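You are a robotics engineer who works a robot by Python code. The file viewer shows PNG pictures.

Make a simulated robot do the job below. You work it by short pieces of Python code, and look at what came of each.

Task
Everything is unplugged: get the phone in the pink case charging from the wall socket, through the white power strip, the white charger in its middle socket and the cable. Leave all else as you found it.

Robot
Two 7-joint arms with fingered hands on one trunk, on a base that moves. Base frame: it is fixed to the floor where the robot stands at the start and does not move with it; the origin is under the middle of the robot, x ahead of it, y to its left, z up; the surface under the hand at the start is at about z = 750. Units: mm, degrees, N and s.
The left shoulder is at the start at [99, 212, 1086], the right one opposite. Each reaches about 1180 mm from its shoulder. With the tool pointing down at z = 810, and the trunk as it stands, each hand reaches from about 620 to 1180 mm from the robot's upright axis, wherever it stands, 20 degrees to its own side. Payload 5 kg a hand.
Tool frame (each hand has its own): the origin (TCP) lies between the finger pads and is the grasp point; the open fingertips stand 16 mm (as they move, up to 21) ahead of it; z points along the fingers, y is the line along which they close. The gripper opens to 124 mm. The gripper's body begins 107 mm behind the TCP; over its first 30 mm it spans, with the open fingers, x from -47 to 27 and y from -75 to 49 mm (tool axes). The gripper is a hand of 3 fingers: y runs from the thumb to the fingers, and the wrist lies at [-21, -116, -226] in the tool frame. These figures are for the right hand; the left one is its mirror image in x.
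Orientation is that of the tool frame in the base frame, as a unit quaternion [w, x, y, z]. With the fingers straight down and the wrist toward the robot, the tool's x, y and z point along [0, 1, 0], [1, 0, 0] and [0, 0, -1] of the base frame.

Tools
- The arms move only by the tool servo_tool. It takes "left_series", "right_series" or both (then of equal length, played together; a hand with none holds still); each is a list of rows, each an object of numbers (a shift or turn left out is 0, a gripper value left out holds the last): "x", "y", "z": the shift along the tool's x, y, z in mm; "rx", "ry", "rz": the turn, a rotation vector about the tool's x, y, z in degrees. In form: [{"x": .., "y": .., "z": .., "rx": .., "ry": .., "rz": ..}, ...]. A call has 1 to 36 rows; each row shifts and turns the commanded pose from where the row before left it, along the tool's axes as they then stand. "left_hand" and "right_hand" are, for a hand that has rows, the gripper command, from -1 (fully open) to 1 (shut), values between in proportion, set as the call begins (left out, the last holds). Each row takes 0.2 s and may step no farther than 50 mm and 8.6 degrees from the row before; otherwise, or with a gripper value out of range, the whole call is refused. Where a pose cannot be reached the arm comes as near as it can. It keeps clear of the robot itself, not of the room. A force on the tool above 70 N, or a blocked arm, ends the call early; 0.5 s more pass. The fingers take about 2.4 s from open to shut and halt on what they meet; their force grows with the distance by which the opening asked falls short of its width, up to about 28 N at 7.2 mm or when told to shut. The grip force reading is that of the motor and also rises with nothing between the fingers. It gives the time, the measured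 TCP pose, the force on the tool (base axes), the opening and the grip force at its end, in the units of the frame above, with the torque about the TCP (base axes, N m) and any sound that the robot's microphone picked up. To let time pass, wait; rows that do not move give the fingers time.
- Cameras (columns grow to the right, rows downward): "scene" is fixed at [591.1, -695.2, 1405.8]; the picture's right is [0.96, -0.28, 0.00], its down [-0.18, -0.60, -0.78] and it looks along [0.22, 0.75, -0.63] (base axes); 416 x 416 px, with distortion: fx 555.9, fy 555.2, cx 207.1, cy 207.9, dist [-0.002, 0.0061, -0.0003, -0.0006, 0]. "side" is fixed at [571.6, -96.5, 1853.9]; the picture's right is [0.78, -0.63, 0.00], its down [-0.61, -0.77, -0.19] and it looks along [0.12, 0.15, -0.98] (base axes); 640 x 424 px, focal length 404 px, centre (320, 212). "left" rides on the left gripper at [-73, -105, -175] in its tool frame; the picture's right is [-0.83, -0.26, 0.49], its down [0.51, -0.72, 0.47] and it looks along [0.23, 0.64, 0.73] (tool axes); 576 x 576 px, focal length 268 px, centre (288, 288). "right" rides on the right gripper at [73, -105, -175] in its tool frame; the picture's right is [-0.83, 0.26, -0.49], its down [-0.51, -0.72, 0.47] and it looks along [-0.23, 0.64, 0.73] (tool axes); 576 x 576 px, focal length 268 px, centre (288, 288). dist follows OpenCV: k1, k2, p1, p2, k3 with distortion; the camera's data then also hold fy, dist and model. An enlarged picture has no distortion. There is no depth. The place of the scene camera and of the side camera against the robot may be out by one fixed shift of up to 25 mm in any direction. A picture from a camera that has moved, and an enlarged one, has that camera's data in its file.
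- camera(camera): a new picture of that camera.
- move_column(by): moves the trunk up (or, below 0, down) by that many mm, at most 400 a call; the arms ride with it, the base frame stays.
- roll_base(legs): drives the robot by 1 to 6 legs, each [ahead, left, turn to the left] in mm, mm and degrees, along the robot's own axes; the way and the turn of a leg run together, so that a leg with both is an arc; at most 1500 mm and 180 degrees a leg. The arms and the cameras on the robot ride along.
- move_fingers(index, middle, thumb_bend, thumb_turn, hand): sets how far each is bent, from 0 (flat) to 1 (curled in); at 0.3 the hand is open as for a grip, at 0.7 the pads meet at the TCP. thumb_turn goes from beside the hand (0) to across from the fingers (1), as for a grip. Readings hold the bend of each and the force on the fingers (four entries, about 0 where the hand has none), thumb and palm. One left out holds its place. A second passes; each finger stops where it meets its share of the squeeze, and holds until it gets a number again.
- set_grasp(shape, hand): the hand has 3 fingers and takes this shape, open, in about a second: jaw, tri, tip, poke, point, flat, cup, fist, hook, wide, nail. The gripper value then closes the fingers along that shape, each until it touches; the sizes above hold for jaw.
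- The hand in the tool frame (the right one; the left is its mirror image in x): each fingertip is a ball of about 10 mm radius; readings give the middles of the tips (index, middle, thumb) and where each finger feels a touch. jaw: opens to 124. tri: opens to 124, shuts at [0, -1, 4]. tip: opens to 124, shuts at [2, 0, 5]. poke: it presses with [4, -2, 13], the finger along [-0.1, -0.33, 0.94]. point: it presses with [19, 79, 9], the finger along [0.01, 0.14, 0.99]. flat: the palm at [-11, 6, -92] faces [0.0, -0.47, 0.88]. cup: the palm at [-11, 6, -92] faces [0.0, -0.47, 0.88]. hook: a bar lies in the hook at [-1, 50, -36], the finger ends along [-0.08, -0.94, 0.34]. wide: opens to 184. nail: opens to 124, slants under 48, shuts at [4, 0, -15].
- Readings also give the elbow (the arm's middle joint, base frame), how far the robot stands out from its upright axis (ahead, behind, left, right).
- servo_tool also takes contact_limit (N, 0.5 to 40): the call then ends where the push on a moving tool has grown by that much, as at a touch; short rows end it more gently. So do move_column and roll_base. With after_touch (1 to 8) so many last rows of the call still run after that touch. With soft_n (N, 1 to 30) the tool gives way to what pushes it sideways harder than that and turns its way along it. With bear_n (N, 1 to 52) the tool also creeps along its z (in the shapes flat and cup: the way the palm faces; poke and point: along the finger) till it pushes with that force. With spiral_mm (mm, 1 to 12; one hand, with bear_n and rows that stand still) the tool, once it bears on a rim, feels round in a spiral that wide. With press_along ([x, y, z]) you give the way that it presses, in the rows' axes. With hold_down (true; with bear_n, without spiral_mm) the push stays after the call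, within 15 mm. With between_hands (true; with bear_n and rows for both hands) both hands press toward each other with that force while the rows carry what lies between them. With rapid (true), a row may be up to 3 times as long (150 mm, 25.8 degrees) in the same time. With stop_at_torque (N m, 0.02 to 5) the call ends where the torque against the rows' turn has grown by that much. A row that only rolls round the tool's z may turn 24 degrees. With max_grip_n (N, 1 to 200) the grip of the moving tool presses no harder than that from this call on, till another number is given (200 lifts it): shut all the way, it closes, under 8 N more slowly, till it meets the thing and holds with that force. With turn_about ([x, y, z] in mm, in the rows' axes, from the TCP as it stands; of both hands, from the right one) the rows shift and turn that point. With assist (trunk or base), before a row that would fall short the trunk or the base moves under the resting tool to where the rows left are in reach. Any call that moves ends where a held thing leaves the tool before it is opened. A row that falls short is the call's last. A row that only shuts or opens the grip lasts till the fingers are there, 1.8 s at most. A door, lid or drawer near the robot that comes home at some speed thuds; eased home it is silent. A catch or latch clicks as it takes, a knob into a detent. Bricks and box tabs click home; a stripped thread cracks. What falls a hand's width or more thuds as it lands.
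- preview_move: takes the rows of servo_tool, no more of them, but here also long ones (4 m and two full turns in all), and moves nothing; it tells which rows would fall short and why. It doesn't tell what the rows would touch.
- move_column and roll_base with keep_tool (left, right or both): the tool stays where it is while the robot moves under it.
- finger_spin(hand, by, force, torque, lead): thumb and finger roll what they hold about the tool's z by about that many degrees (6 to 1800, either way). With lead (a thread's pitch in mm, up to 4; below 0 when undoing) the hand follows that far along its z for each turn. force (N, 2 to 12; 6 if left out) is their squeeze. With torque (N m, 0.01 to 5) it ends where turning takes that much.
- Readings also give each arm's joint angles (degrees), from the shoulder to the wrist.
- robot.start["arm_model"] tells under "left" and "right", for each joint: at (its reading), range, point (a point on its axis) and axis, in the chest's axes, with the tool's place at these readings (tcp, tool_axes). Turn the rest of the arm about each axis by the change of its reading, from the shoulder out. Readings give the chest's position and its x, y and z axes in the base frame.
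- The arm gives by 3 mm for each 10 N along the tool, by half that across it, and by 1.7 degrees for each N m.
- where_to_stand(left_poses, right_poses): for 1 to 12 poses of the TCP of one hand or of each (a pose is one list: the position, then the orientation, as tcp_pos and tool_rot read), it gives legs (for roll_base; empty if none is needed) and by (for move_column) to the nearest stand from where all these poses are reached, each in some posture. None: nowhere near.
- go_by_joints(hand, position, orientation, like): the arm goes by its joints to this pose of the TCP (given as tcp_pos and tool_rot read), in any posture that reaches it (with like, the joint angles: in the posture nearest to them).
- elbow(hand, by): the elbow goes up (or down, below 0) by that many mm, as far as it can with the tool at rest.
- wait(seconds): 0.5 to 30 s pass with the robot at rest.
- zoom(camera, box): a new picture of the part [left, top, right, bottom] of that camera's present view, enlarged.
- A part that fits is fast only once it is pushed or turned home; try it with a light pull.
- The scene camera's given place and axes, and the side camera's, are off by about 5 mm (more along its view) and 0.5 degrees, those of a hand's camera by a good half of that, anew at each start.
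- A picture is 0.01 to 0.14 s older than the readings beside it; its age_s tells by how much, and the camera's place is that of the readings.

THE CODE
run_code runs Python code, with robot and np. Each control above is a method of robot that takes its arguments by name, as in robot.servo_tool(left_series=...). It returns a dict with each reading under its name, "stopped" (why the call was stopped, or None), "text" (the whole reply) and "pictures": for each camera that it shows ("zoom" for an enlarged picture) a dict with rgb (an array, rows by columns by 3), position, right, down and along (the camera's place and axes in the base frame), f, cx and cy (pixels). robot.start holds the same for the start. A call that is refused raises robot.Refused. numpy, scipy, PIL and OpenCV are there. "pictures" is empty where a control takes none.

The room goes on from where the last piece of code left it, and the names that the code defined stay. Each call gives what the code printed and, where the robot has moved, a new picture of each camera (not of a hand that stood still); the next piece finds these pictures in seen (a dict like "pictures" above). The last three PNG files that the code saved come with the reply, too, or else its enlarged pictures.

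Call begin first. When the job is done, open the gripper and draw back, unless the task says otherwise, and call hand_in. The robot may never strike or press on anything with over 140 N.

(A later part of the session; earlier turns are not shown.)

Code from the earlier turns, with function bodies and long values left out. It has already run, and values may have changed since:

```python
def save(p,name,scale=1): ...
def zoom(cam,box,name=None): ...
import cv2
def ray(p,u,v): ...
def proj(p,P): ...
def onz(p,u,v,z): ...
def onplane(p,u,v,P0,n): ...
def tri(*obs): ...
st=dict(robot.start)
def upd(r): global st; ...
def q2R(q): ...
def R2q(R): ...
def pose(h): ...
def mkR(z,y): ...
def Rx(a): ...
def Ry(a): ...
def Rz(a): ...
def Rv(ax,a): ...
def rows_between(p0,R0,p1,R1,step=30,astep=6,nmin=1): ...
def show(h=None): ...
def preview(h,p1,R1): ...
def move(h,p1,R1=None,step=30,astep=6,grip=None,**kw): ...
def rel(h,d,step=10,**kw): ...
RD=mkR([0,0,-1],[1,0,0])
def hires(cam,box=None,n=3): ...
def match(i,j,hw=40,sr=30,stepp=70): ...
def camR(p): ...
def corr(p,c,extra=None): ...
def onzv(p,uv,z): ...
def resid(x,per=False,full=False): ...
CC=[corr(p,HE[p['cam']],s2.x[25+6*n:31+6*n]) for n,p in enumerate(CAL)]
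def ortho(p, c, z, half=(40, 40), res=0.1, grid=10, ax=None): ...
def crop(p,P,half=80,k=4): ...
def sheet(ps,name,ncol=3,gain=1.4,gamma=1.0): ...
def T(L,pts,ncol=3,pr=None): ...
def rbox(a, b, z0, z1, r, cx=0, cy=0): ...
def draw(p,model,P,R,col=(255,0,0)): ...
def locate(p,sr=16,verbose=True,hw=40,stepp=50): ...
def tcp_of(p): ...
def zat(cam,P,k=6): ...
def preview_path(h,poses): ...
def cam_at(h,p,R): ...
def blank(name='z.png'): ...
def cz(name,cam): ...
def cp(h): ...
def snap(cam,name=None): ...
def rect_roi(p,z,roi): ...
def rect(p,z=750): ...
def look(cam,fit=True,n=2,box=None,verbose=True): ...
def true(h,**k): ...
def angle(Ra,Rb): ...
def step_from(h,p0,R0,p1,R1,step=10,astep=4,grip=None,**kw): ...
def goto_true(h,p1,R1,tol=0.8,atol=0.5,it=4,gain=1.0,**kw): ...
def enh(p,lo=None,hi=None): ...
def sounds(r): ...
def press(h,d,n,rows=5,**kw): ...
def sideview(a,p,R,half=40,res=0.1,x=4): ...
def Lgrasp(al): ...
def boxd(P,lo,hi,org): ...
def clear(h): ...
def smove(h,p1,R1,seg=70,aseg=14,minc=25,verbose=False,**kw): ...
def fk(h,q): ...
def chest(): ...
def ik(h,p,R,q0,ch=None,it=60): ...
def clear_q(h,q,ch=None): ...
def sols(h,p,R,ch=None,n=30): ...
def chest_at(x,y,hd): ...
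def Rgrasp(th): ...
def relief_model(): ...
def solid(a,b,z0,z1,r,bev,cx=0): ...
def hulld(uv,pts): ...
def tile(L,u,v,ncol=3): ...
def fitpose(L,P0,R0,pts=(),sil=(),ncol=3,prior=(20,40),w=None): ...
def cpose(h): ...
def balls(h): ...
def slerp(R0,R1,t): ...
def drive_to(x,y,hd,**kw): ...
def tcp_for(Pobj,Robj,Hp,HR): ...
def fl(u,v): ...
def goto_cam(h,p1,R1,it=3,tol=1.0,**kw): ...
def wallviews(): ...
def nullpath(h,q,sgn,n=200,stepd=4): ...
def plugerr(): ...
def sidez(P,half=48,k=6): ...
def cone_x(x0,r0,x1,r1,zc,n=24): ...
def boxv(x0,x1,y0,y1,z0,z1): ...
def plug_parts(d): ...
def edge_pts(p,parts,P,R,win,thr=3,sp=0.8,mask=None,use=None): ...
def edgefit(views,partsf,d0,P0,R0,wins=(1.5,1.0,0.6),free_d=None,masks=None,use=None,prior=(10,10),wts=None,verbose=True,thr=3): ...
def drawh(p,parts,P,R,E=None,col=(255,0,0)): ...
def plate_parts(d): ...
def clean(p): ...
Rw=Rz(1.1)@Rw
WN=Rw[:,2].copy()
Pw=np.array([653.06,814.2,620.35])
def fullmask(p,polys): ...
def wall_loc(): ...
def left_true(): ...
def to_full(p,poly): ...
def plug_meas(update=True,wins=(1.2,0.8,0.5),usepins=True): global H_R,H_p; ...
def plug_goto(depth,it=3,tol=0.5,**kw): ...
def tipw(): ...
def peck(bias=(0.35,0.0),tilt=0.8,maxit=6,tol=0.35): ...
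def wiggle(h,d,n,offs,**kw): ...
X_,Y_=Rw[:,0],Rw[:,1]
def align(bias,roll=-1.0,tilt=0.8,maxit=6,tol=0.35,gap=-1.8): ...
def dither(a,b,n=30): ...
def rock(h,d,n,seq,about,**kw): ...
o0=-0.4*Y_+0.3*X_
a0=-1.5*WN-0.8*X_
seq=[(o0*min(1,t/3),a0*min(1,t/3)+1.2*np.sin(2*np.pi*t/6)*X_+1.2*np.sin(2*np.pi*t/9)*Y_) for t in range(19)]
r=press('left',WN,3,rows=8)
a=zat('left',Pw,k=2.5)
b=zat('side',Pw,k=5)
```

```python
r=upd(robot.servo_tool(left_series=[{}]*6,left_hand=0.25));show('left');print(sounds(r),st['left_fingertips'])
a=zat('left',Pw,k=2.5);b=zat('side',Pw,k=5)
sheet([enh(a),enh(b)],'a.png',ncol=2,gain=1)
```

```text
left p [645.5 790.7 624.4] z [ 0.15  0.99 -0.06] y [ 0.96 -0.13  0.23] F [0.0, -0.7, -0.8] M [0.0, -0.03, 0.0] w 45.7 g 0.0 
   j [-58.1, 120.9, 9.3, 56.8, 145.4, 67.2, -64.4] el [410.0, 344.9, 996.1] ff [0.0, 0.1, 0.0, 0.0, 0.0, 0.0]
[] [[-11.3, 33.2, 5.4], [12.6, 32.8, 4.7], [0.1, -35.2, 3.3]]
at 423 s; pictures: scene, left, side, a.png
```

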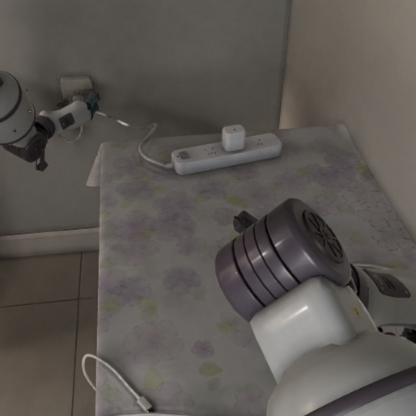

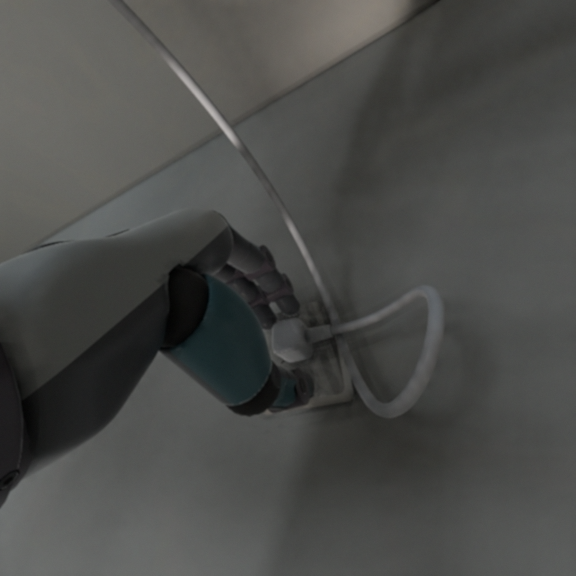

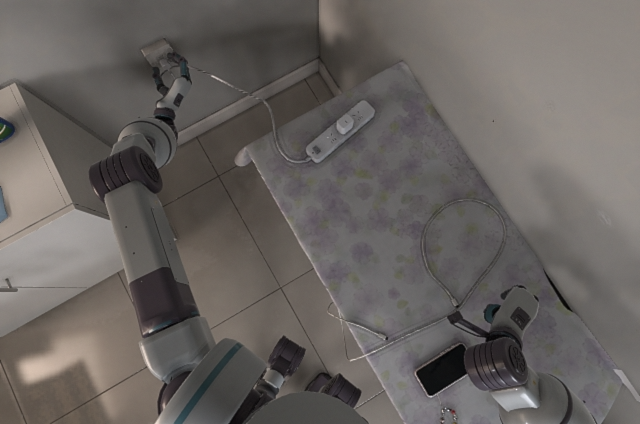

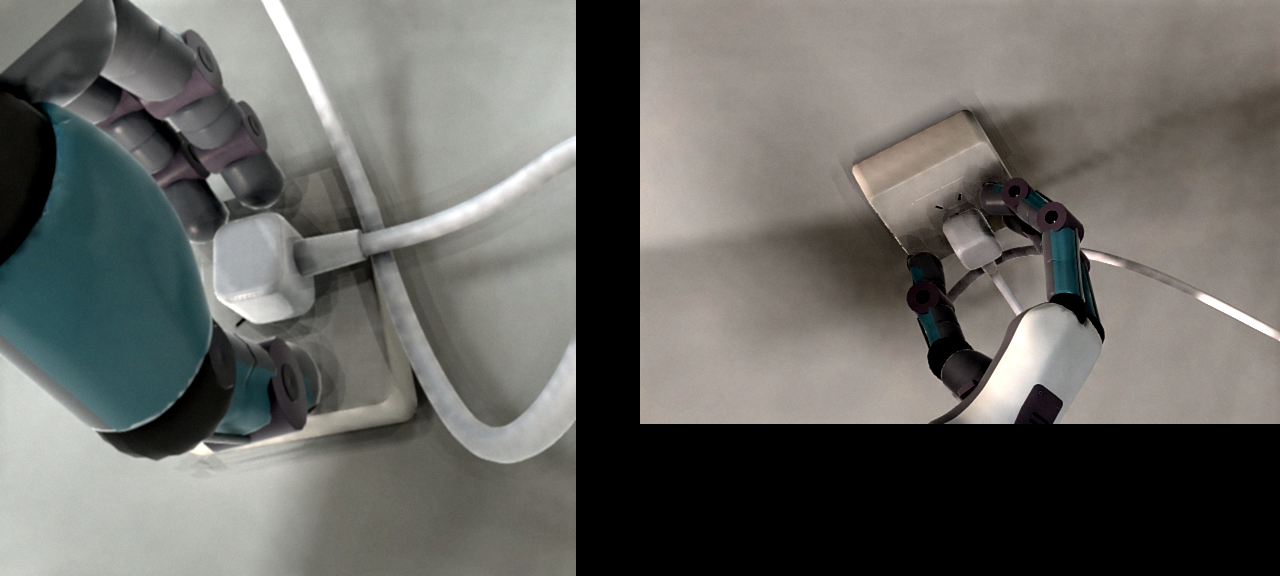

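```python
p,R=pose('left')
print(preview('left',p-55*WN,R))
move('left',p-55*WN,R,step=8);show('left');print(clear('left'))
```

```text
every row is in reach
left fingertips at the last pose, as now bent (base frame): [[675.0, 737.0, 619.0], [670.0, 739.0, 642.0], [607.0, 746.0, 616.0]]
MISS left 3.6 0.1
left p [641.  738.4 623.6] z [ 0.15  0.99 -0.06] y [ 0.96 -0.13  0.23] F [-0.2, -0.4, -0.3] M [-0.01, 0.03, 0.02] w 45.7 g 0.0 
   j [-51.1, 118.2, 7.7, 69.0, 144.2, 72.3, -72.2] el [391.3, 353.3, 1023.6] ff [0.0, 0.0, 0.0, 0.0, 0.1, 0.0]
{'cab': 155, 'items': 219, 'table': 180, 'wallL': 256}
at 425 s; pictures: scene, left, side
```

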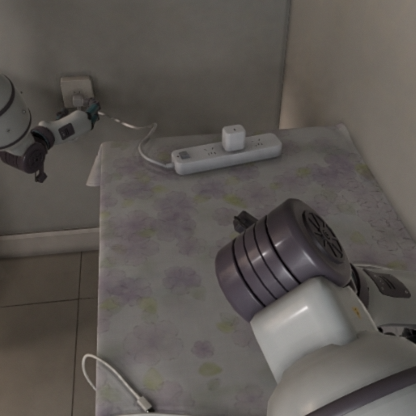

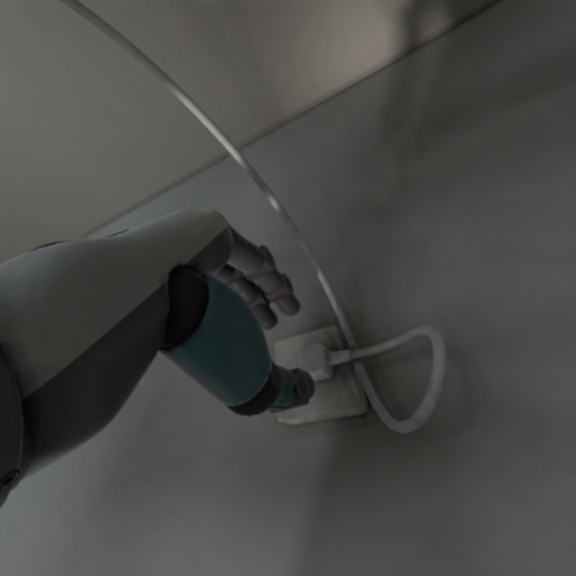

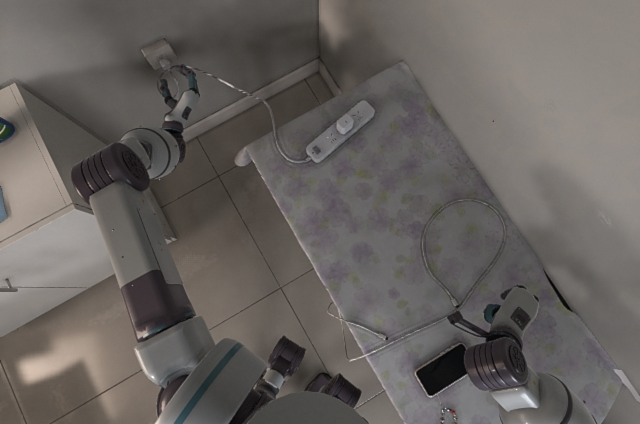

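```python
upd(robot.set_grasp(shape='poke',hand='left'));show('left');print(st['left_fingertips'])
pt,Rt=left_true();print(pt,pt-pose('left')[0])
tip=pt+Rt@np.array(st['left_fingertips'][0]);print('tip in wall frame',Rw.T@(tip-Pw), Rw, WN)
a=zat('left',Pw-25*WN,k=2.5);b=zat('side',Pw-25*WN,k=5)
sheet([enh(a),enh(b)],'a.png',ncol=2,gain=1)
```

```text
left p [641.  738.5 623.6] z [ 0.15  0.99 -0.06] y [ 0.96 -0.14  0.23] F [-1.3, 0.3, -1.0] M [0.0, 0.0, 0.0] w 0.1 g 0.1 
   j [-51.1, 118.3, 7.7, 68.9, 144.2, 72.3, -72.2] el [391.3, 353.3, 1023.6] ff [0.0, 0.1, 0.0, 0.0, 0.0, 0.1]
[[-4.0, 3.3, 5.0], [13.6, -3.2, -53.6], [-19.6, 0.7, -43.1]]
[640.57 738.75 623.7 ] [-0.43  0.25  0.1 ]
tip in wall frame [ -0.11   1.69 -71.74] [[ 0.    0.99  0.13]
 [ 0.   -0.13  0.99]
 [ 1.    0.    0.  ]] [0.13 0.99 0.  ]
at 427 s; pictures: scene, left, side, a.png
```

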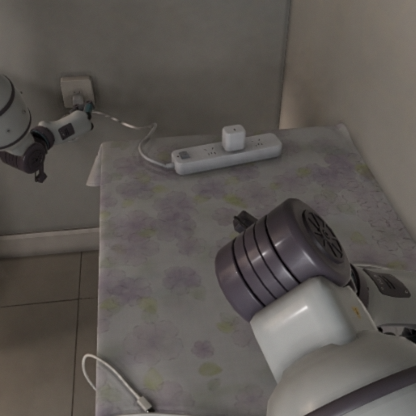

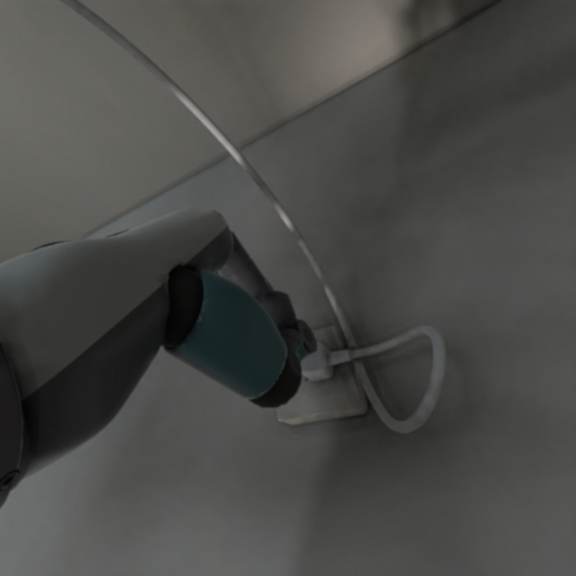

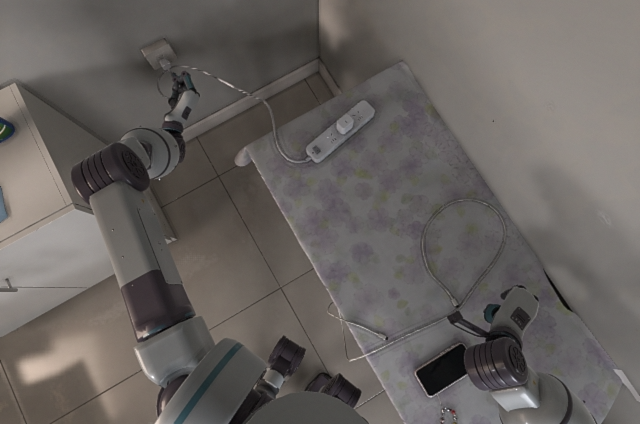

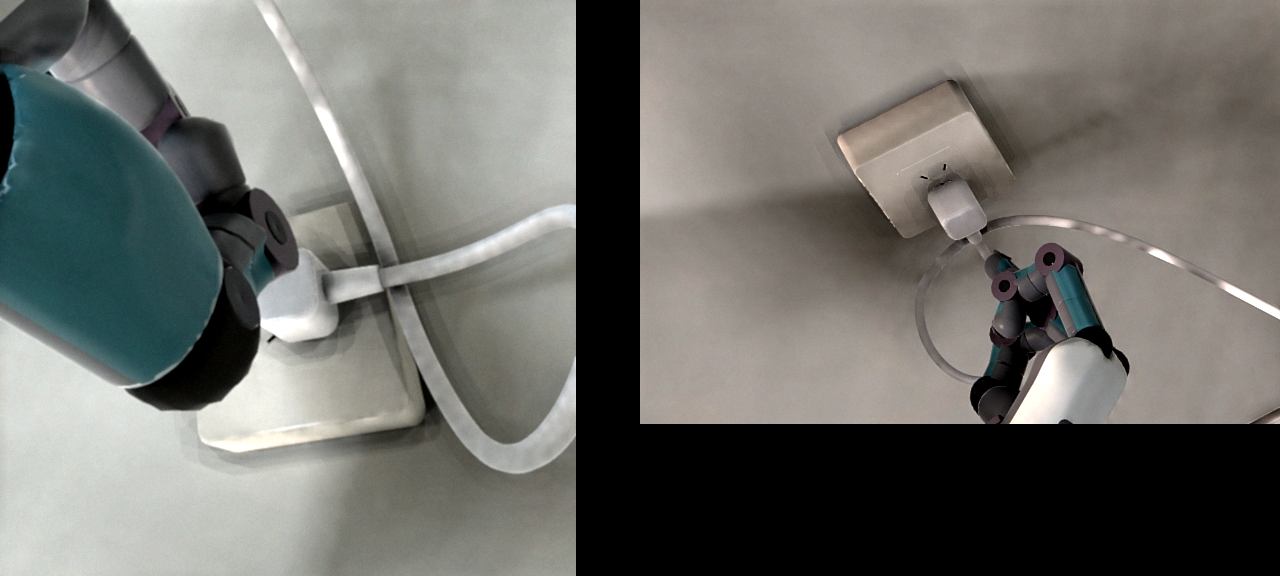

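```python
rel('left',Rw@np.array([-0.2,-2,20]),step=5)
pt,Rt=left_true();tip=pt+Rt@np.array(st['left_fingertips'][0]);print('tip in wall frame',Rw.T@(tip-Pw))
r=rel('left',WN*16,step=2,contact_limit=4);show('left')
pt,Rt=left_true();tip=pt+Rt@np.array(st['left_fingertips'][0]);print('tip in wall frame',Rw.T@(tip-Pw),sounds(r))
b=zat('side',Pw-25*WN,k=6)
sheet([enh(b)],'a.png',ncol=2,gain=1)
```

```text
tip in wall frame [ -1.98  -1.29 -53.71]
STOPPED stopped in row 7 (left hand): the force on the tool changed by as much as was asked; the commanded pose now lies on the row's line, as far along as the tool got
MISS left 6.7 0.0
left p [642.3 768.5 624.7] z [ 0.15  0.99 -0.06] y [ 0.96 -0.14  0.23] F [0.5, -1.5, 0.2] M [0.02, 0.03, -0.02] w 0.1 g 0.0 
   j [-54.5, 119.7, 8.3, 62.5, 144.8, 69.6, -67.9] el [401.8, 347.9, 1012.4] ff [0.8, 0.0, 0.1, 0.1, 0.0, 0.0]
STOPPED stopped in row 7 (left hand): the force on the tool changed by as much as was asked; the commanded pose now lies on the row's line, as far along as the tool got
tip in wall frame [ -0.28  -1.26 -41.78] []
at 430 s; pictures: scene, left, side, a.png
```

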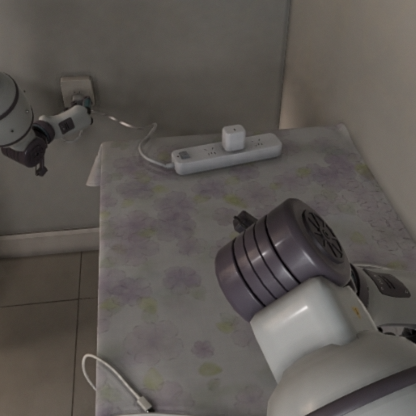

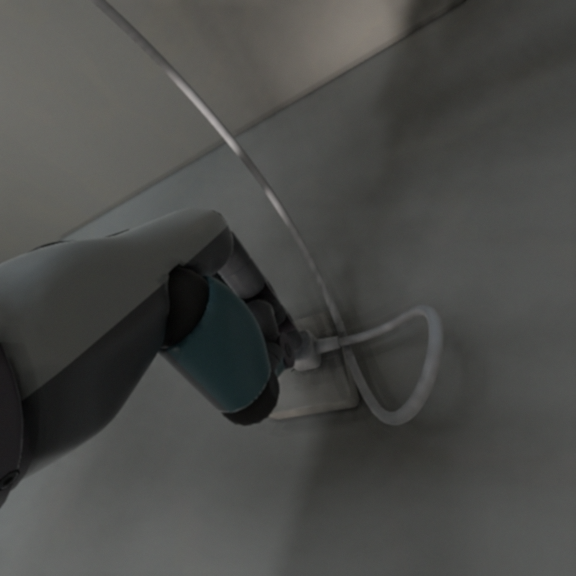

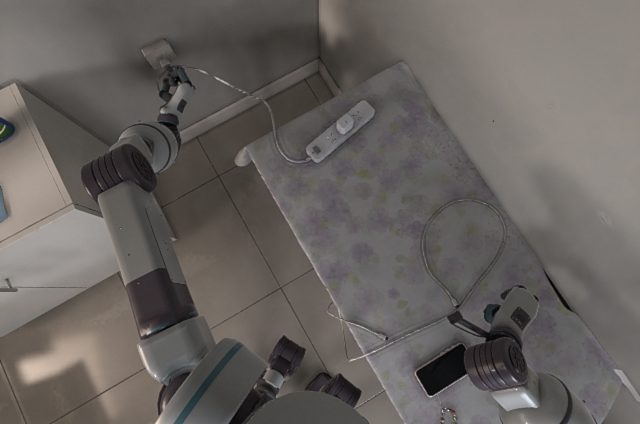

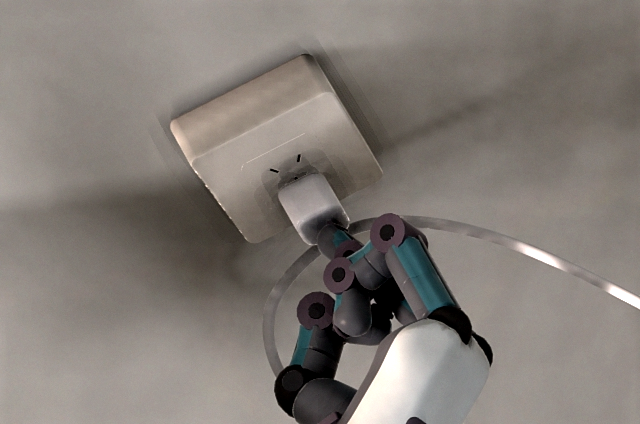

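```python
for n in (12,22,30,36):
    r=press('left',WN,n,rows=8)
    pt,Rt=left_true();tip=pt+Rt@np.array(st['left_fingertips'][0])
    print(n,'tip',Rw.T@(tip-Pw),'F',Rw.T@np.array(st['left_ft_force']),sounds(r),r['stopped'],st['left_joint angles'][0])
    if sounds(r) or r['stopped'] or np.linalg.norm((Rw.T@(tip-Pw))[:2])>7: break
b=zat('side',Pw-25*WN,k=6)
sheet([enh(b)],'a.png',ncol=2,gain=1)
```

```text
12 tip [ -1.7   -1.19 -41.68] F [ -1.1    0.72 -13.12] [] None -54.6
22 tip [ -2.51   0.2  -41.  ] F [ -2.     0.99 -22.06] [] None -54.8
30 tip [ -2.44  -0.26 -36.51] F [ -0.7   -2.21 -30.75] ['heard: snap'] None -55.7
at 436 s; pictures: scene, left, side, a.png
```

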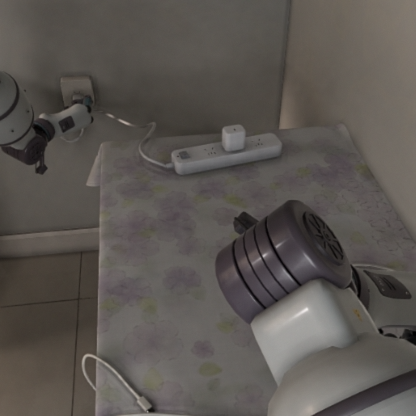

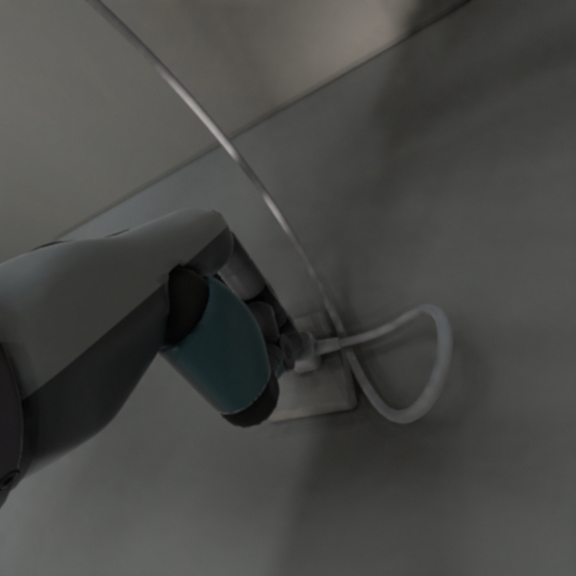

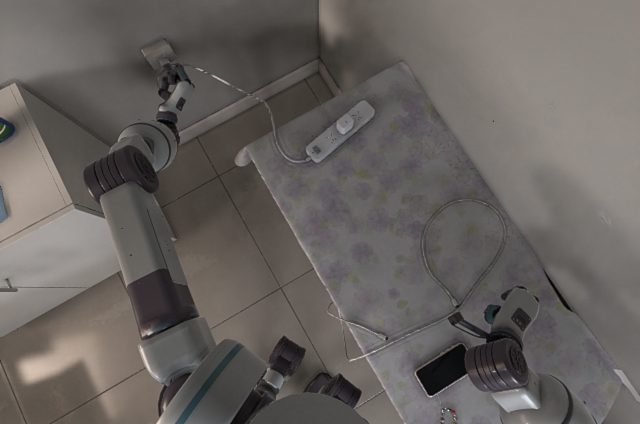

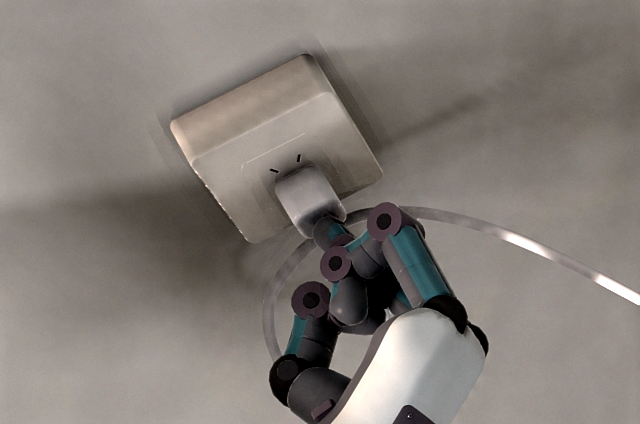

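```python
r=press('left',WN,35,rows=5)
pt,Rt=left_true();tip=pt+Rt@np.array(st['left_fingertips'][0])
print('tip',Rw.T@(tip-Pw),'F',Rw.T@np.array(st['left_ft_force']),sounds(r),r['stopped'])
rel('left',-WN*70,step=8);show('left')
a=zat('left',Pw-15*WN,k=4);b=zat('side',Pw-15*WN,k=6)
sheet([enh(a),enh(b)],'a.png',ncol=2,gain=1)
```

```text
tip [ -2.62  -0.46 -36.76] F [ -0.3   -1.7  -35.32] [] None
MISS left 15.7 0.8
left p [636.9 719.9 624.3] z [ 0.15  0.99 -0.06] y [ 0.96 -0.13  0.23] F [1.1, 0.1, 0.0] M [-0.01, -0.01, 0.03] w 0.1 g 0.0 
   j [-49.0, 117.5, 6.9, 72.9, 143.9, 73.9, -74.6] el [389.8, 355.0, 1033.1] ff [0.0, 0.0, 0.1, 0.0, 0.0, 0.0]
at 439 s; pictures: scene, left, side, a.png
```

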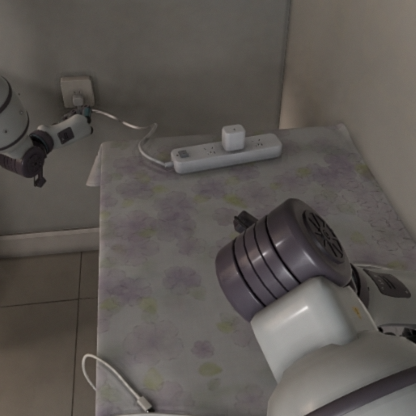

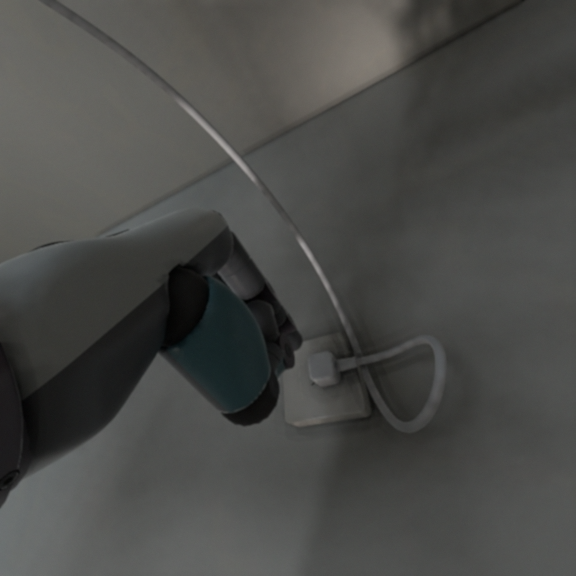

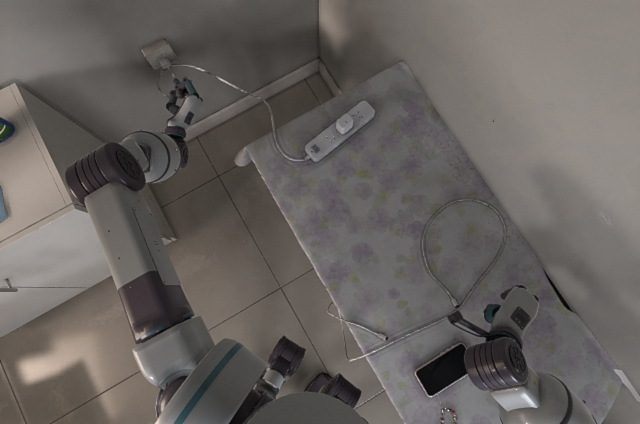

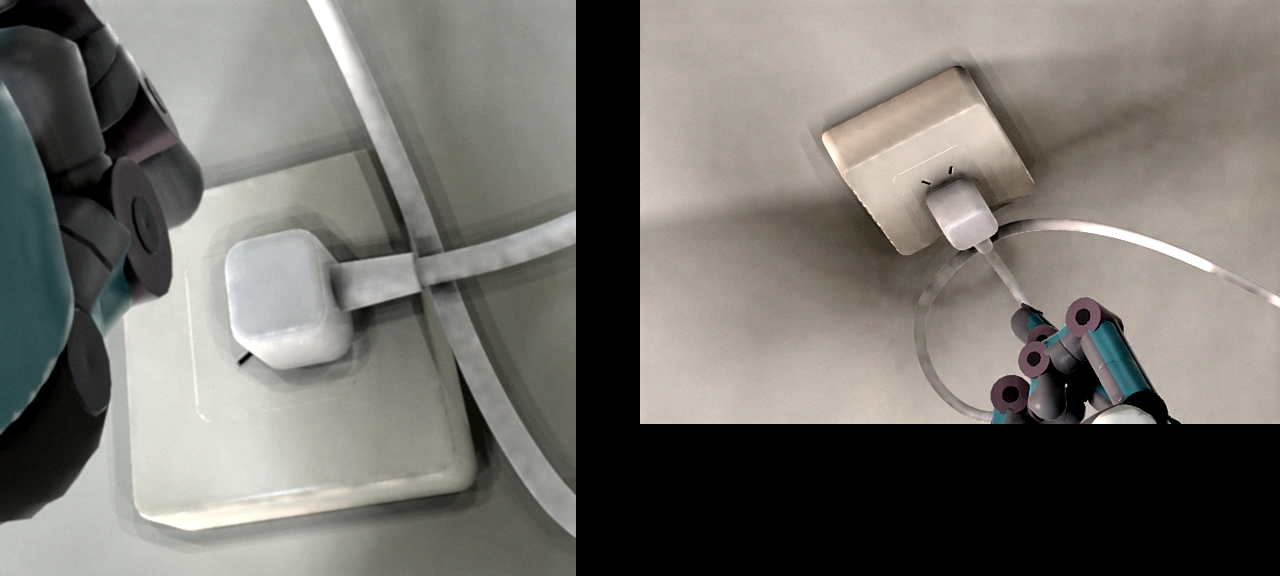

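```python
def simpath(h,poses,q0=None,ch=None,n=8,start=None,verbose=True):
    q=np.array(st[h+'_joint angles'] if q0 is None else q0,float);p0,R0=start or pose(h)
    for p1,R1 in poses:
        mn={}
        for t in np.linspace(0,1,n+1)[1:]:
            q2=ik(h,p0+(np.array(p1)-p0)*t,slerp(R0,R1,t),q,ch)
            if q2 is None: print('  fail at',t,'toward',p1,q);return None
            q=q2;c,el=clear_q(h,q,ch)
            for k,v in c.items(): mn[k]=min(mn.get(k,1e9),v)
        if verbose: print(np.round(p1),np.round(q),mn,np.round(el))
        p0,R0=np.array(p1,float),R1
    return q
p,R=pose('left')
P1=p+np.array([-5,-40,0]);P2=np.array([640,680,900.])
Rm=slerp(R,Rz(30)@RD,0.5)
poses=[(P1,R),(P2,R),(np.array([760,560,980.]),Rm),(np.array([900,330,1000.]),Rz(30)@RD)]
simpath('left',poses)
print(preview_path('left',poses))
```

```text
[632. 680. 624.] [-45. 116.   5.  80. 144.  78. -79.] {'cab': 151, 'items': 207, 'table': 171, 'wallL': 279} [ 375.  356. 1047.]
[640. 680. 900.] [ 12. 125. -35. 101. 145.  65. -82.] {'cab': 145, 'items': 182, 'table': 178, 'wallL': 314} [ 309.  309. 1278.]
  fail at 0.5 toward [760. 560. 980.] [ 16.97 133.23 -31.58 106.85 161.18  50.64 -79.25]
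left hand would fall short: row 24, 25, 26, 27, 28, 29, 30, 31, 32, 33, 34, 36 (row 24: joint 2, 5 at its end (1 is at the shoulder); short by 22.0 mm and 5.0 degrees; another posture of the arm reaches the last pose; with assist the robot looks for a place from which the rows are in reach)
left fingertips at the last pose, as now bent (base frame): [[904.0, 326.0, 994.0], [891.0, 338.0, 1055.0], [902.0, 320.0, 1048.0]]
at 439 s; pictures: scene, side
```

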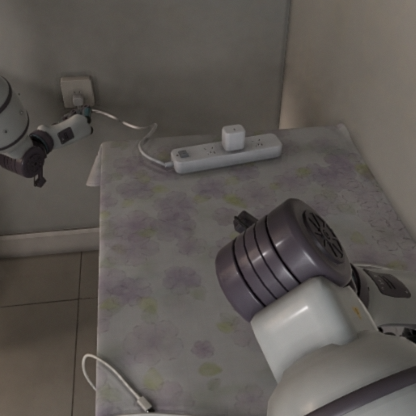

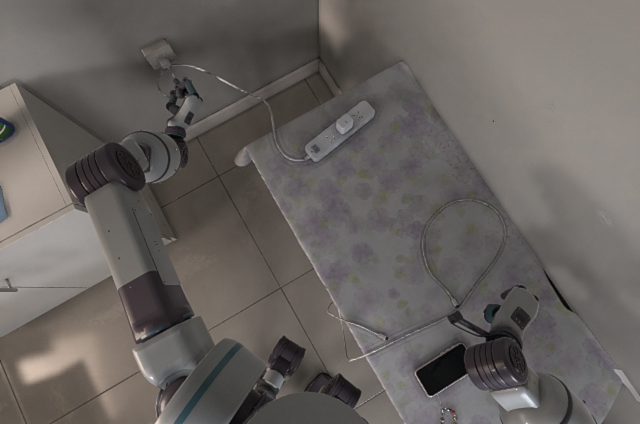

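```python
p,R=pose('left')
ok=smove('left',p+[-5,-40,0],R,verbose=True)
ok=ok and smove('left',[660,640,1000],R,verbose=True)
show('left')
q0=np.array(st['left_joint angles'])
for tgt,yaw in (((900,400,1050),30),((880,480,1050),45)):
    S=sols('left',tgt,Rz(yaw)@RD,n=20)
    for q in S[::4]:
        mn={};zs=[];dev=0
        c,CA=chest()
        for t in np.linspace(0,1,20):
            qq=q0+(q-q0)*t;cl,el=clear_q('left',qq)
            for k,v in cl.items(): mn[k]=min(mn.get(k,1e9),v)
            zs.append(c+CA@fk('left',qq)[0])
        zs=np.array(zs);print(np.round(q),mn,np.round(el),zs.min(0).round(),zs.max(0).round())
```

```text
[631.4 678.7 623.4] [370.9, 358.1, 1045.1] {'cab': 149, 'items': 202, 'table': 172, 'wallL': 316} [-0.3, 0.3, -0.2]
   [637.  671.8 685.7] [334.9, 362.4, 1098.2] {'cab': 148, 'items': 186, 'table': 180, 'wallL': 323} [-0.6, -0.5, -0.7]
   [640.9 666.8 748.1] [316.0, 352.7, 1153.1] {'cab': 165, 'items': 191, 'table': 173, 'wallL': 327} [-0.2, -0.1, -0.3]
   [646.4 659.6 811.6] [320.6, 339.7, 1208.3] {'cab': 199, 'items': 205, 'table': 176, 'wallL': 333} [0.8, 0.5, 0.4]
   [651.1 653.8 874.7] [319.5, 316.6, 1265.6] {'cab': 238, 'items': 222, 'table': 190, 'wallL': 338} [-0.1, -0.2, -0.5]
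   [656.6 646.  938.4] [319.7, 286.1, 1317.1] {'cab': 277, 'items': 245, 'table': 203, 'wallL': 345} [-0.4, 0.0, 0.0]
   [659.8 640.3 999.7] [281.4, 267.4, 1348.9] {'cab': 312, 'items': 256, 'table': 232, 'wallL': 350} [-0.3, 0.1, 0.2]
left p [659.8 640.3 999.7] z [ 0.15  0.99 -0.07] y [ 0.97 -0.13  0.22] F [-0.3, 0.1, 0.2] M [-0.04, 0.0, 0.0] w 0.1 g 0.1 
   j [23.4, 132.3, -37.4, 108.9, 150.3, 59.6, -86.7] el [281.4, 267.4, 1348.9] ff [0.0, 0.1, 0.1, 0.0, 0.1, 0.0]
[ 155.   66. -101.   86.   80.  -74.   34.] {'cab': 188, 'items': 98, 'table': 189, 'wallL': 306} [ 362.  349. 1156.] [624. 400. 819.] [ 900.  656. 1050.]
[ 106.   54.  -27.   86.   51. -100.   22.] {'cab': 169, 'items': 94, 'table': 197, 'wallL': 325} [459. 328. 982.] [660. 400. 893.] [ 900.  640. 1050.]
[ 104.   50.  -21.   86.   47. -103.   19.] {'cab': 163, 'items': 94, 'table': 193, 'wallL': 329} [477. 317. 964.] [660. 400. 898.] [ 900.  640. 1050.]
[  7. 126.  28.  86. 101. -52.  33.] {'cab': 312, 'items': 257, 'table': 198, 'wallL': 351} [ 351.  298. 1296.] [660. 397. 957.] [ 910.  640. 1050.]
[ 168.   64. -121.   80.   81.  -70.   42.] {'cab': 157, 'items': 80, 'table': 172, 'wallL': 288} [ 353.  340. 1198.] [592. 457. 772.] [ 886.  672. 1049.]
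[123.  64. -56.  80.  59. -90.  35.] {'cab': 201, 'items': 97, 'table': 230, 'wallL': 284} [ 399.  352. 1063.] [660. 480. 872.] [ 880.  642. 1050.]
[ 108.   55.  -28.   80.   44. -100.   27.] {'cab': 174, 'items': 95, 'table': 215, 'wallL': 297} [450. 333. 994.] [660. 480. 904.] [ 880.  640. 1050.]
[ 106.   19.   22.   80.  -13. -110.  -12.] {'cab': 139, 'items': 92, 'table': 91, 'wallL': 317} [652. 173. 927.] [660. 480. 977.] [ 880.  640. 1084.]
at 448 s; pictures: scene, left, side
```

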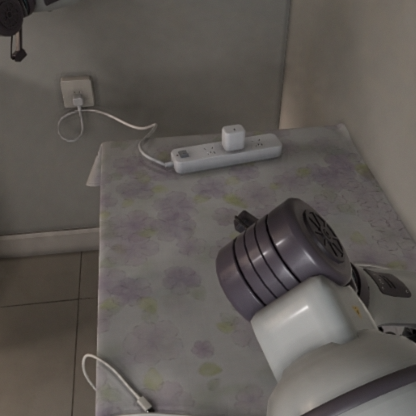

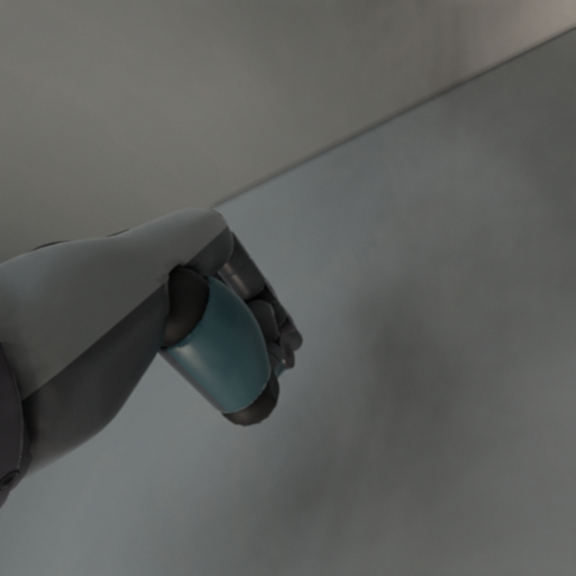

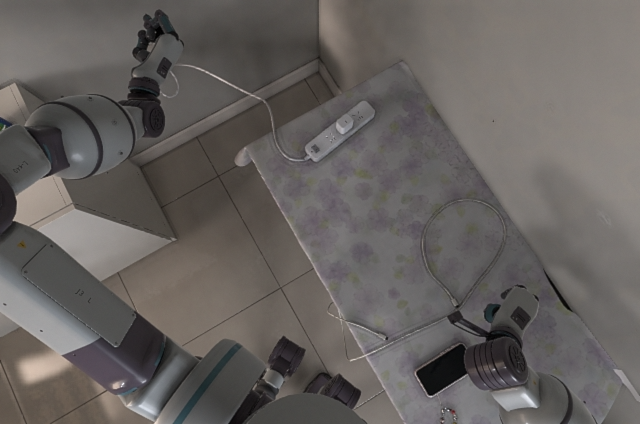

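```python
r=upd(robot.go_by_joints(hand='left',position=[900,400,1050],orientation=[float(x) for x in R2q(Rz(30)@RD)],like=[112,57,-37,86,56,-96,25]))
print(r['stopped'],sounds(r));show('left');print(clear('left'))
b=zat('side',[900,200,780],k=3);c=zat('scene',[900,200,780],k=2.2)
sheet([enh(b),enh(c)],'a.png',ncol=2,gain=1)
```

```text
None []
left p [ 900.3  399.2 1050.4] z [ 0.  0. -1.] y [0.87 0.5  0.  ] F [0.2, -0.5, -0.1] M [-0.02, -0.03, -0.02] w 0.1 g 0.0 
   j [117.1, 61.5, -47.4, 86.3, 62.3, -90.7, 27.6] el [415.2, 345.7, 1042.7] ff [0.0, 0.0, 0.1, 0.1, 0.0, 0.0]
{'cab': 279, 'items': 246, 'table': 316, 'wallL': 404}
at 454 s; pictures: scene, left, side, a.png
```

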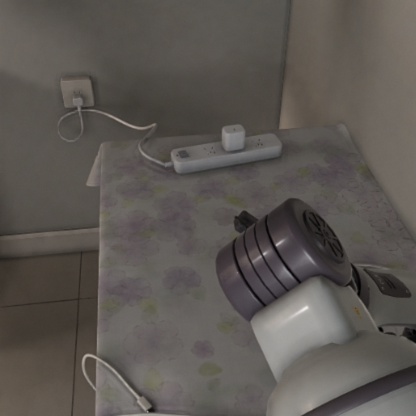

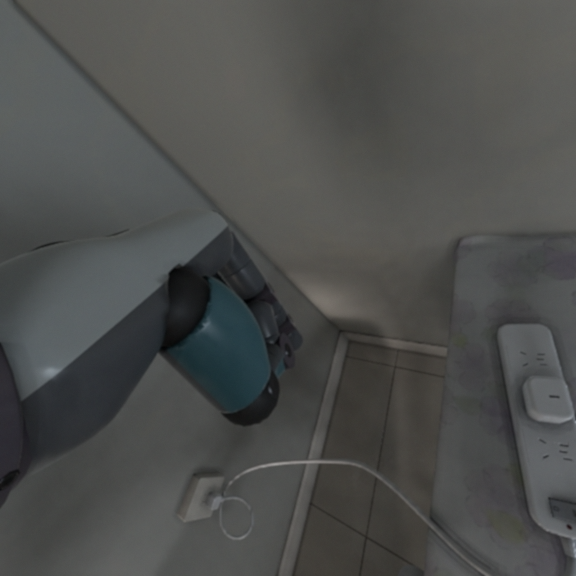

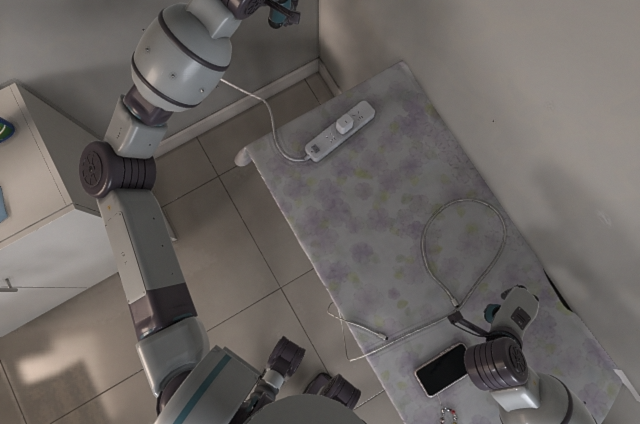

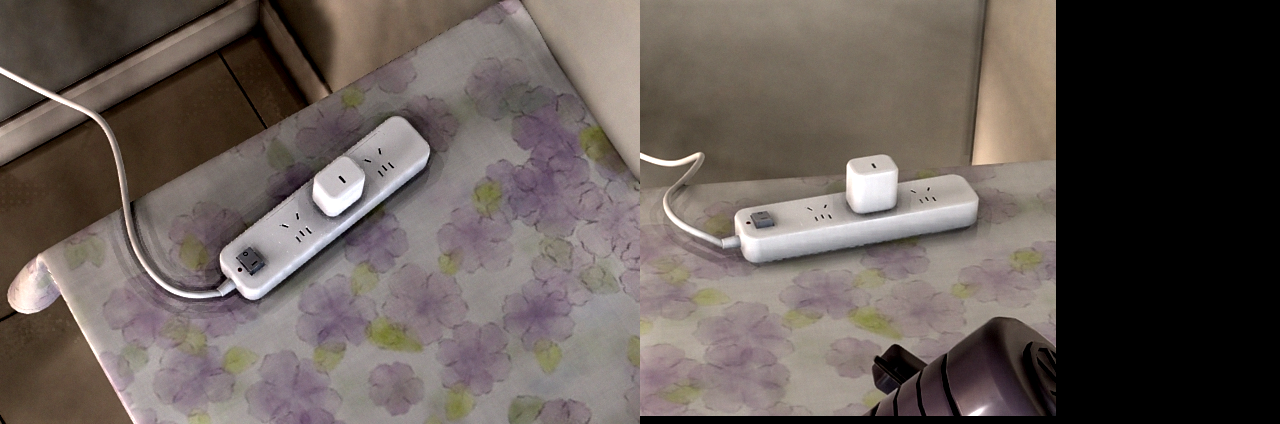

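```python
def strip_view():
    return zat('side',[915,190,780],k=4)
b0=strip_view();upd(robot.wait(seconds=10));b1=strip_view()
o0=ortho(b0,[915,190],780,half=(150,110),res=0.4,grid=20);o1=ortho(b1,[915,190],780,half=(150,110),res=0.4,grid=20)
os_=ortho(CC[15],[915,190],780,half=(150,110),res=0.4,grid=20)
sheet([os_,o0,o1],'a.png',gain=1)
g0=cv2.cvtColor(o0,cv2.COLOR_RGB2GRAY).astype(np.float32);g1=cv2.cvtColor(o1,cv2.COLOR_RGB2GRAY).astype(np.float32)
for (u,v) in ((270,200),(290,500),(300,620)):
    print(cv2.phaseCorrelate(g0[v-48:v+48,u-48:u+48].copy(),g1[v-48:v+48,u-48:u+48].copy(),cv2.createHanningWindow((96,96),cv2.CV_32F)))
```

```text
((-0.03927446293616299, 0.08172430328291114), 0.9882302054514488)
((0.005207964119321673, -0.042130699016929896), 0.9865670608770516)
((-0.0582326602225649, 0.038289530454875376), 1.0038606472727325)
at 464 s; pictures: scene, side, a.png
```

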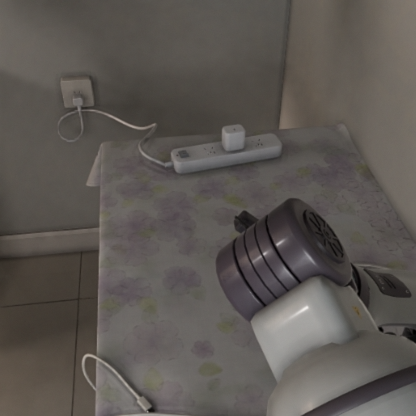

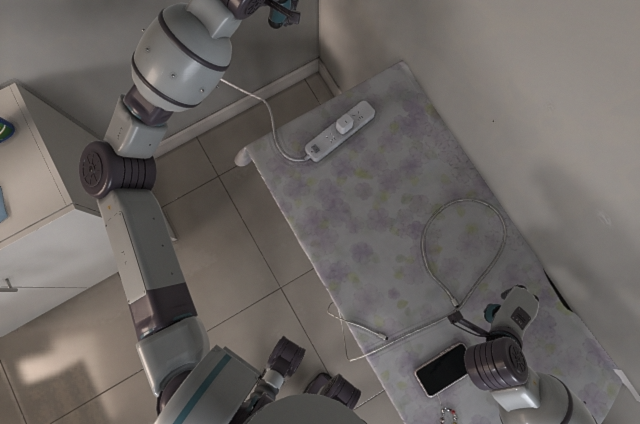

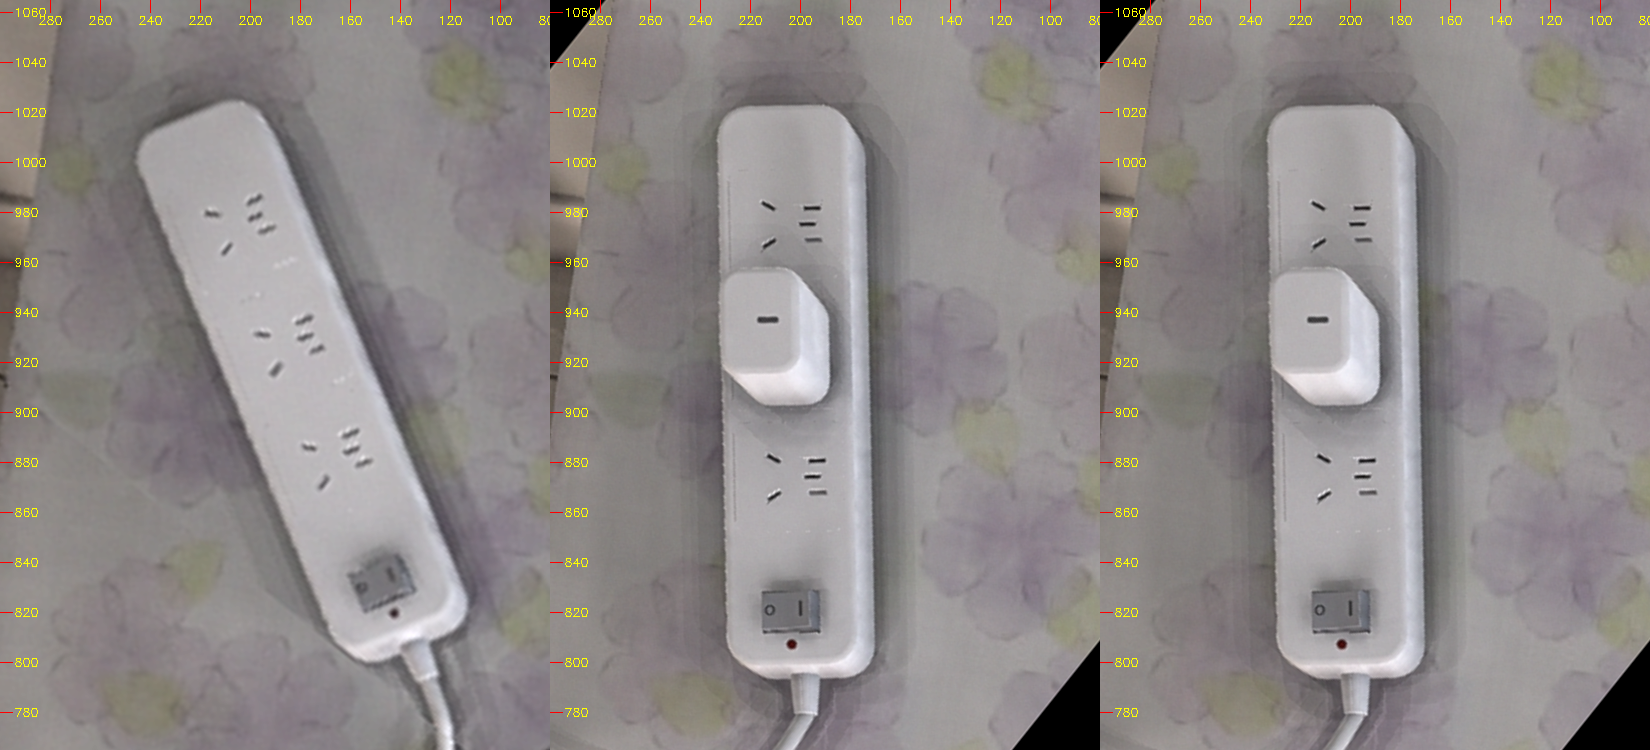

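```python
tau=20
def Rpick(hd,tau):   # hd: heading of the connector tip; right hand, tip along -x of the tool
    a=np.array([np.cos(np.radians(hd)),np.sin(np.radians(hd)),0]);t=np.radians(tau)
    z=np.array([0,0,-1])*np.cos(t)+a*np.sin(t);y=Rz(90)@a
    return mkR(z,y)
def Rins(sd,tau):
    a=Rz(sd)@[1,0,0];t=np.radians(tau)
    return mkR(a*np.cos(t)+np.array([0,0,-1])*np.sin(t),Rz(-90)@a)
RpB=Rpick(-98,tau);RiB=Rins(1.3,tau);print(RpB,RiB)
c0=np.array(robot.start['chest position']);CA0=np.array(robot.start['chest axes']).T
def chs(x,y,hd,dz=0): return np.array([x,y,dz])+Rz(hd)@c0,Rz(hd)@CA0
for b in [(0,0,0),(0,-100,0),(50,-150,10),(100,-150,10),(100,-200,20),(150,-250,30)]:
    print('base',b)
    for nm,p,R in (('pick',[848,-346,757],RpB),('ins',[925,202,835],RiB)):
        S=sols('right',p,R,chs(*b),n=14)
        for q in S[::max(1,len(S)//3)]:
            cl,el=clear_q('right',q,chs(*b));print('  ',nm,np.round(q),cl['table'],np.round(el))
```

```text
[[ 0.13  0.99 -0.05]
 [ 0.93 -0.14 -0.34]
 [-0.34  0.   -0.94]] [[ 0.34  0.02  0.94]
 [ 0.01 -1.    0.02]
 [ 0.94  0.   -0.34]]
base (0, 0, 0)
   pick [ 152.   40. -143.   99.   57.  -55.   76.] 121 [ 455. -499. 1228.]
   pick [ 83.  42. -41.  99.  22. -92.  32.] 85 [ 389. -511.  849.]
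   pick [ 71.  24. -16.  99.   3. -97.  11.] 28 [ 383. -395.  746.]
   pick [ 77. -21.  30.  99. -38. -81. -36.] 40 [419. -56. 763.]
   ins [ 134.  -19. -132.   63.   54.  -94. -155.] 92 [ 542.  -28. 1125.]
   ins [ 84. -18. -51.  63. -47. -98. 153.] 35 [447. -39. 804.]
   ins [ 83. -19. -48.  63. -51. -96. 152.] 34 [438. -29. 798.]
   ins [ 82. -19. -48.  63. -52. -96. 152.] 34 [436. -28. 797.]
base (0, -100, 0)
   pick [ 146.   35. -132.   99.   56.  -65.   79.] 121 [ 491. -564. 1199.]
   pick [ 96.  40. -62.  99.  27. -94.  47.] 110 [ 443. -594.  907.]
   pick [ 88.  36. -50.  99.  21. -97.  40.] 75 [ 433. -569.  857.]
   pick [ 69.   0.  -5.  99. -21. -97.  -3.] 7 [ 392. -310.  706.]
base (50, -150, 10)
   pick [123.  56. -99. 113.  43. -88.  73.] 121 [ 542. -660. 1062.]
   pick [  81.   48.  -46.  113.   23. -104.   49.] 47 [ 498. -625.  861.]
   pick [  62.   14.   -7.  113.  -13. -107.    8.] -22 [ 438. -412.  685.]
   ins [ 116.  -16. -103.   53.   22. -111. -170.] 92 [ 592. -103. 1000.]
   ins [ 116.  -16. -103.   53.   22. -111. -170.] 92 [ 592. -103. 1000.]
base (100, -150, 10)
   pick [104.  58. -78. 120.  36. -98.  69.] 121 [ 560. -678.  986.]
   pick [  69.   42.  -32.  120.   14. -111.   41.] -21 [ 509. -602.  792.]
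   pick [  58.   -8.    9.  120.  -33. -101.  -15.] -24 [ 432. -240.  660.]
base (100, -200, 20)
   pick [119.  67. -97. 124.  42. -96.  80.] 121 [ 616. -691. 1056.]
   pick [  69.   56.  -36.  124.   24. -111.   57.] 47 [ 566. -664.  863.]
   pick [  55.    4.    8.  124.  -28. -108.   -5.] -47 [ 453. -335.  645.]
   ins [  82.  -19.  -41.   61.  -60. -108.  155.] 22 [524. -81. 797.]
   ins [  80.  -21.  -37.   61.  -65. -105.  153.] 21 [507. -72. 792.]
base (150, -250, 30)
   pick [ 130.   76. -111.  134.   44. -100.   92.] 121 [ 700. -701. 1083.]
   pick [  76.   73.  -52.  134.   36. -109.   80.] 121 [ 673. -711.  975.]
   pick [  50.   -1.   17.  134.  -35. -110.   -9.] -59 [ 469. -312.  629.]
   pick [ 57. -18.  27. 134. -45. -97. -24.] -22 [ 441. -174.  665.]
   ins [ 134.   -8. -131.   67.   66. -112. -144.] 92 [ 698.  -64. 1125.]
   ins [  80.  -15.  -36.   67.  -65. -113.  152.] -21 [561. -90. 775.]
   ins [  76.  -21.  -26.   67.  -77. -106.  150.] 8 [514. -68. 767.]
   ins [  76.  -21.  -26.   67.  -77. -106.  150.] 8 [514. -68. 767.]
at 464 s; pictures: none, as the robot has not moved
```

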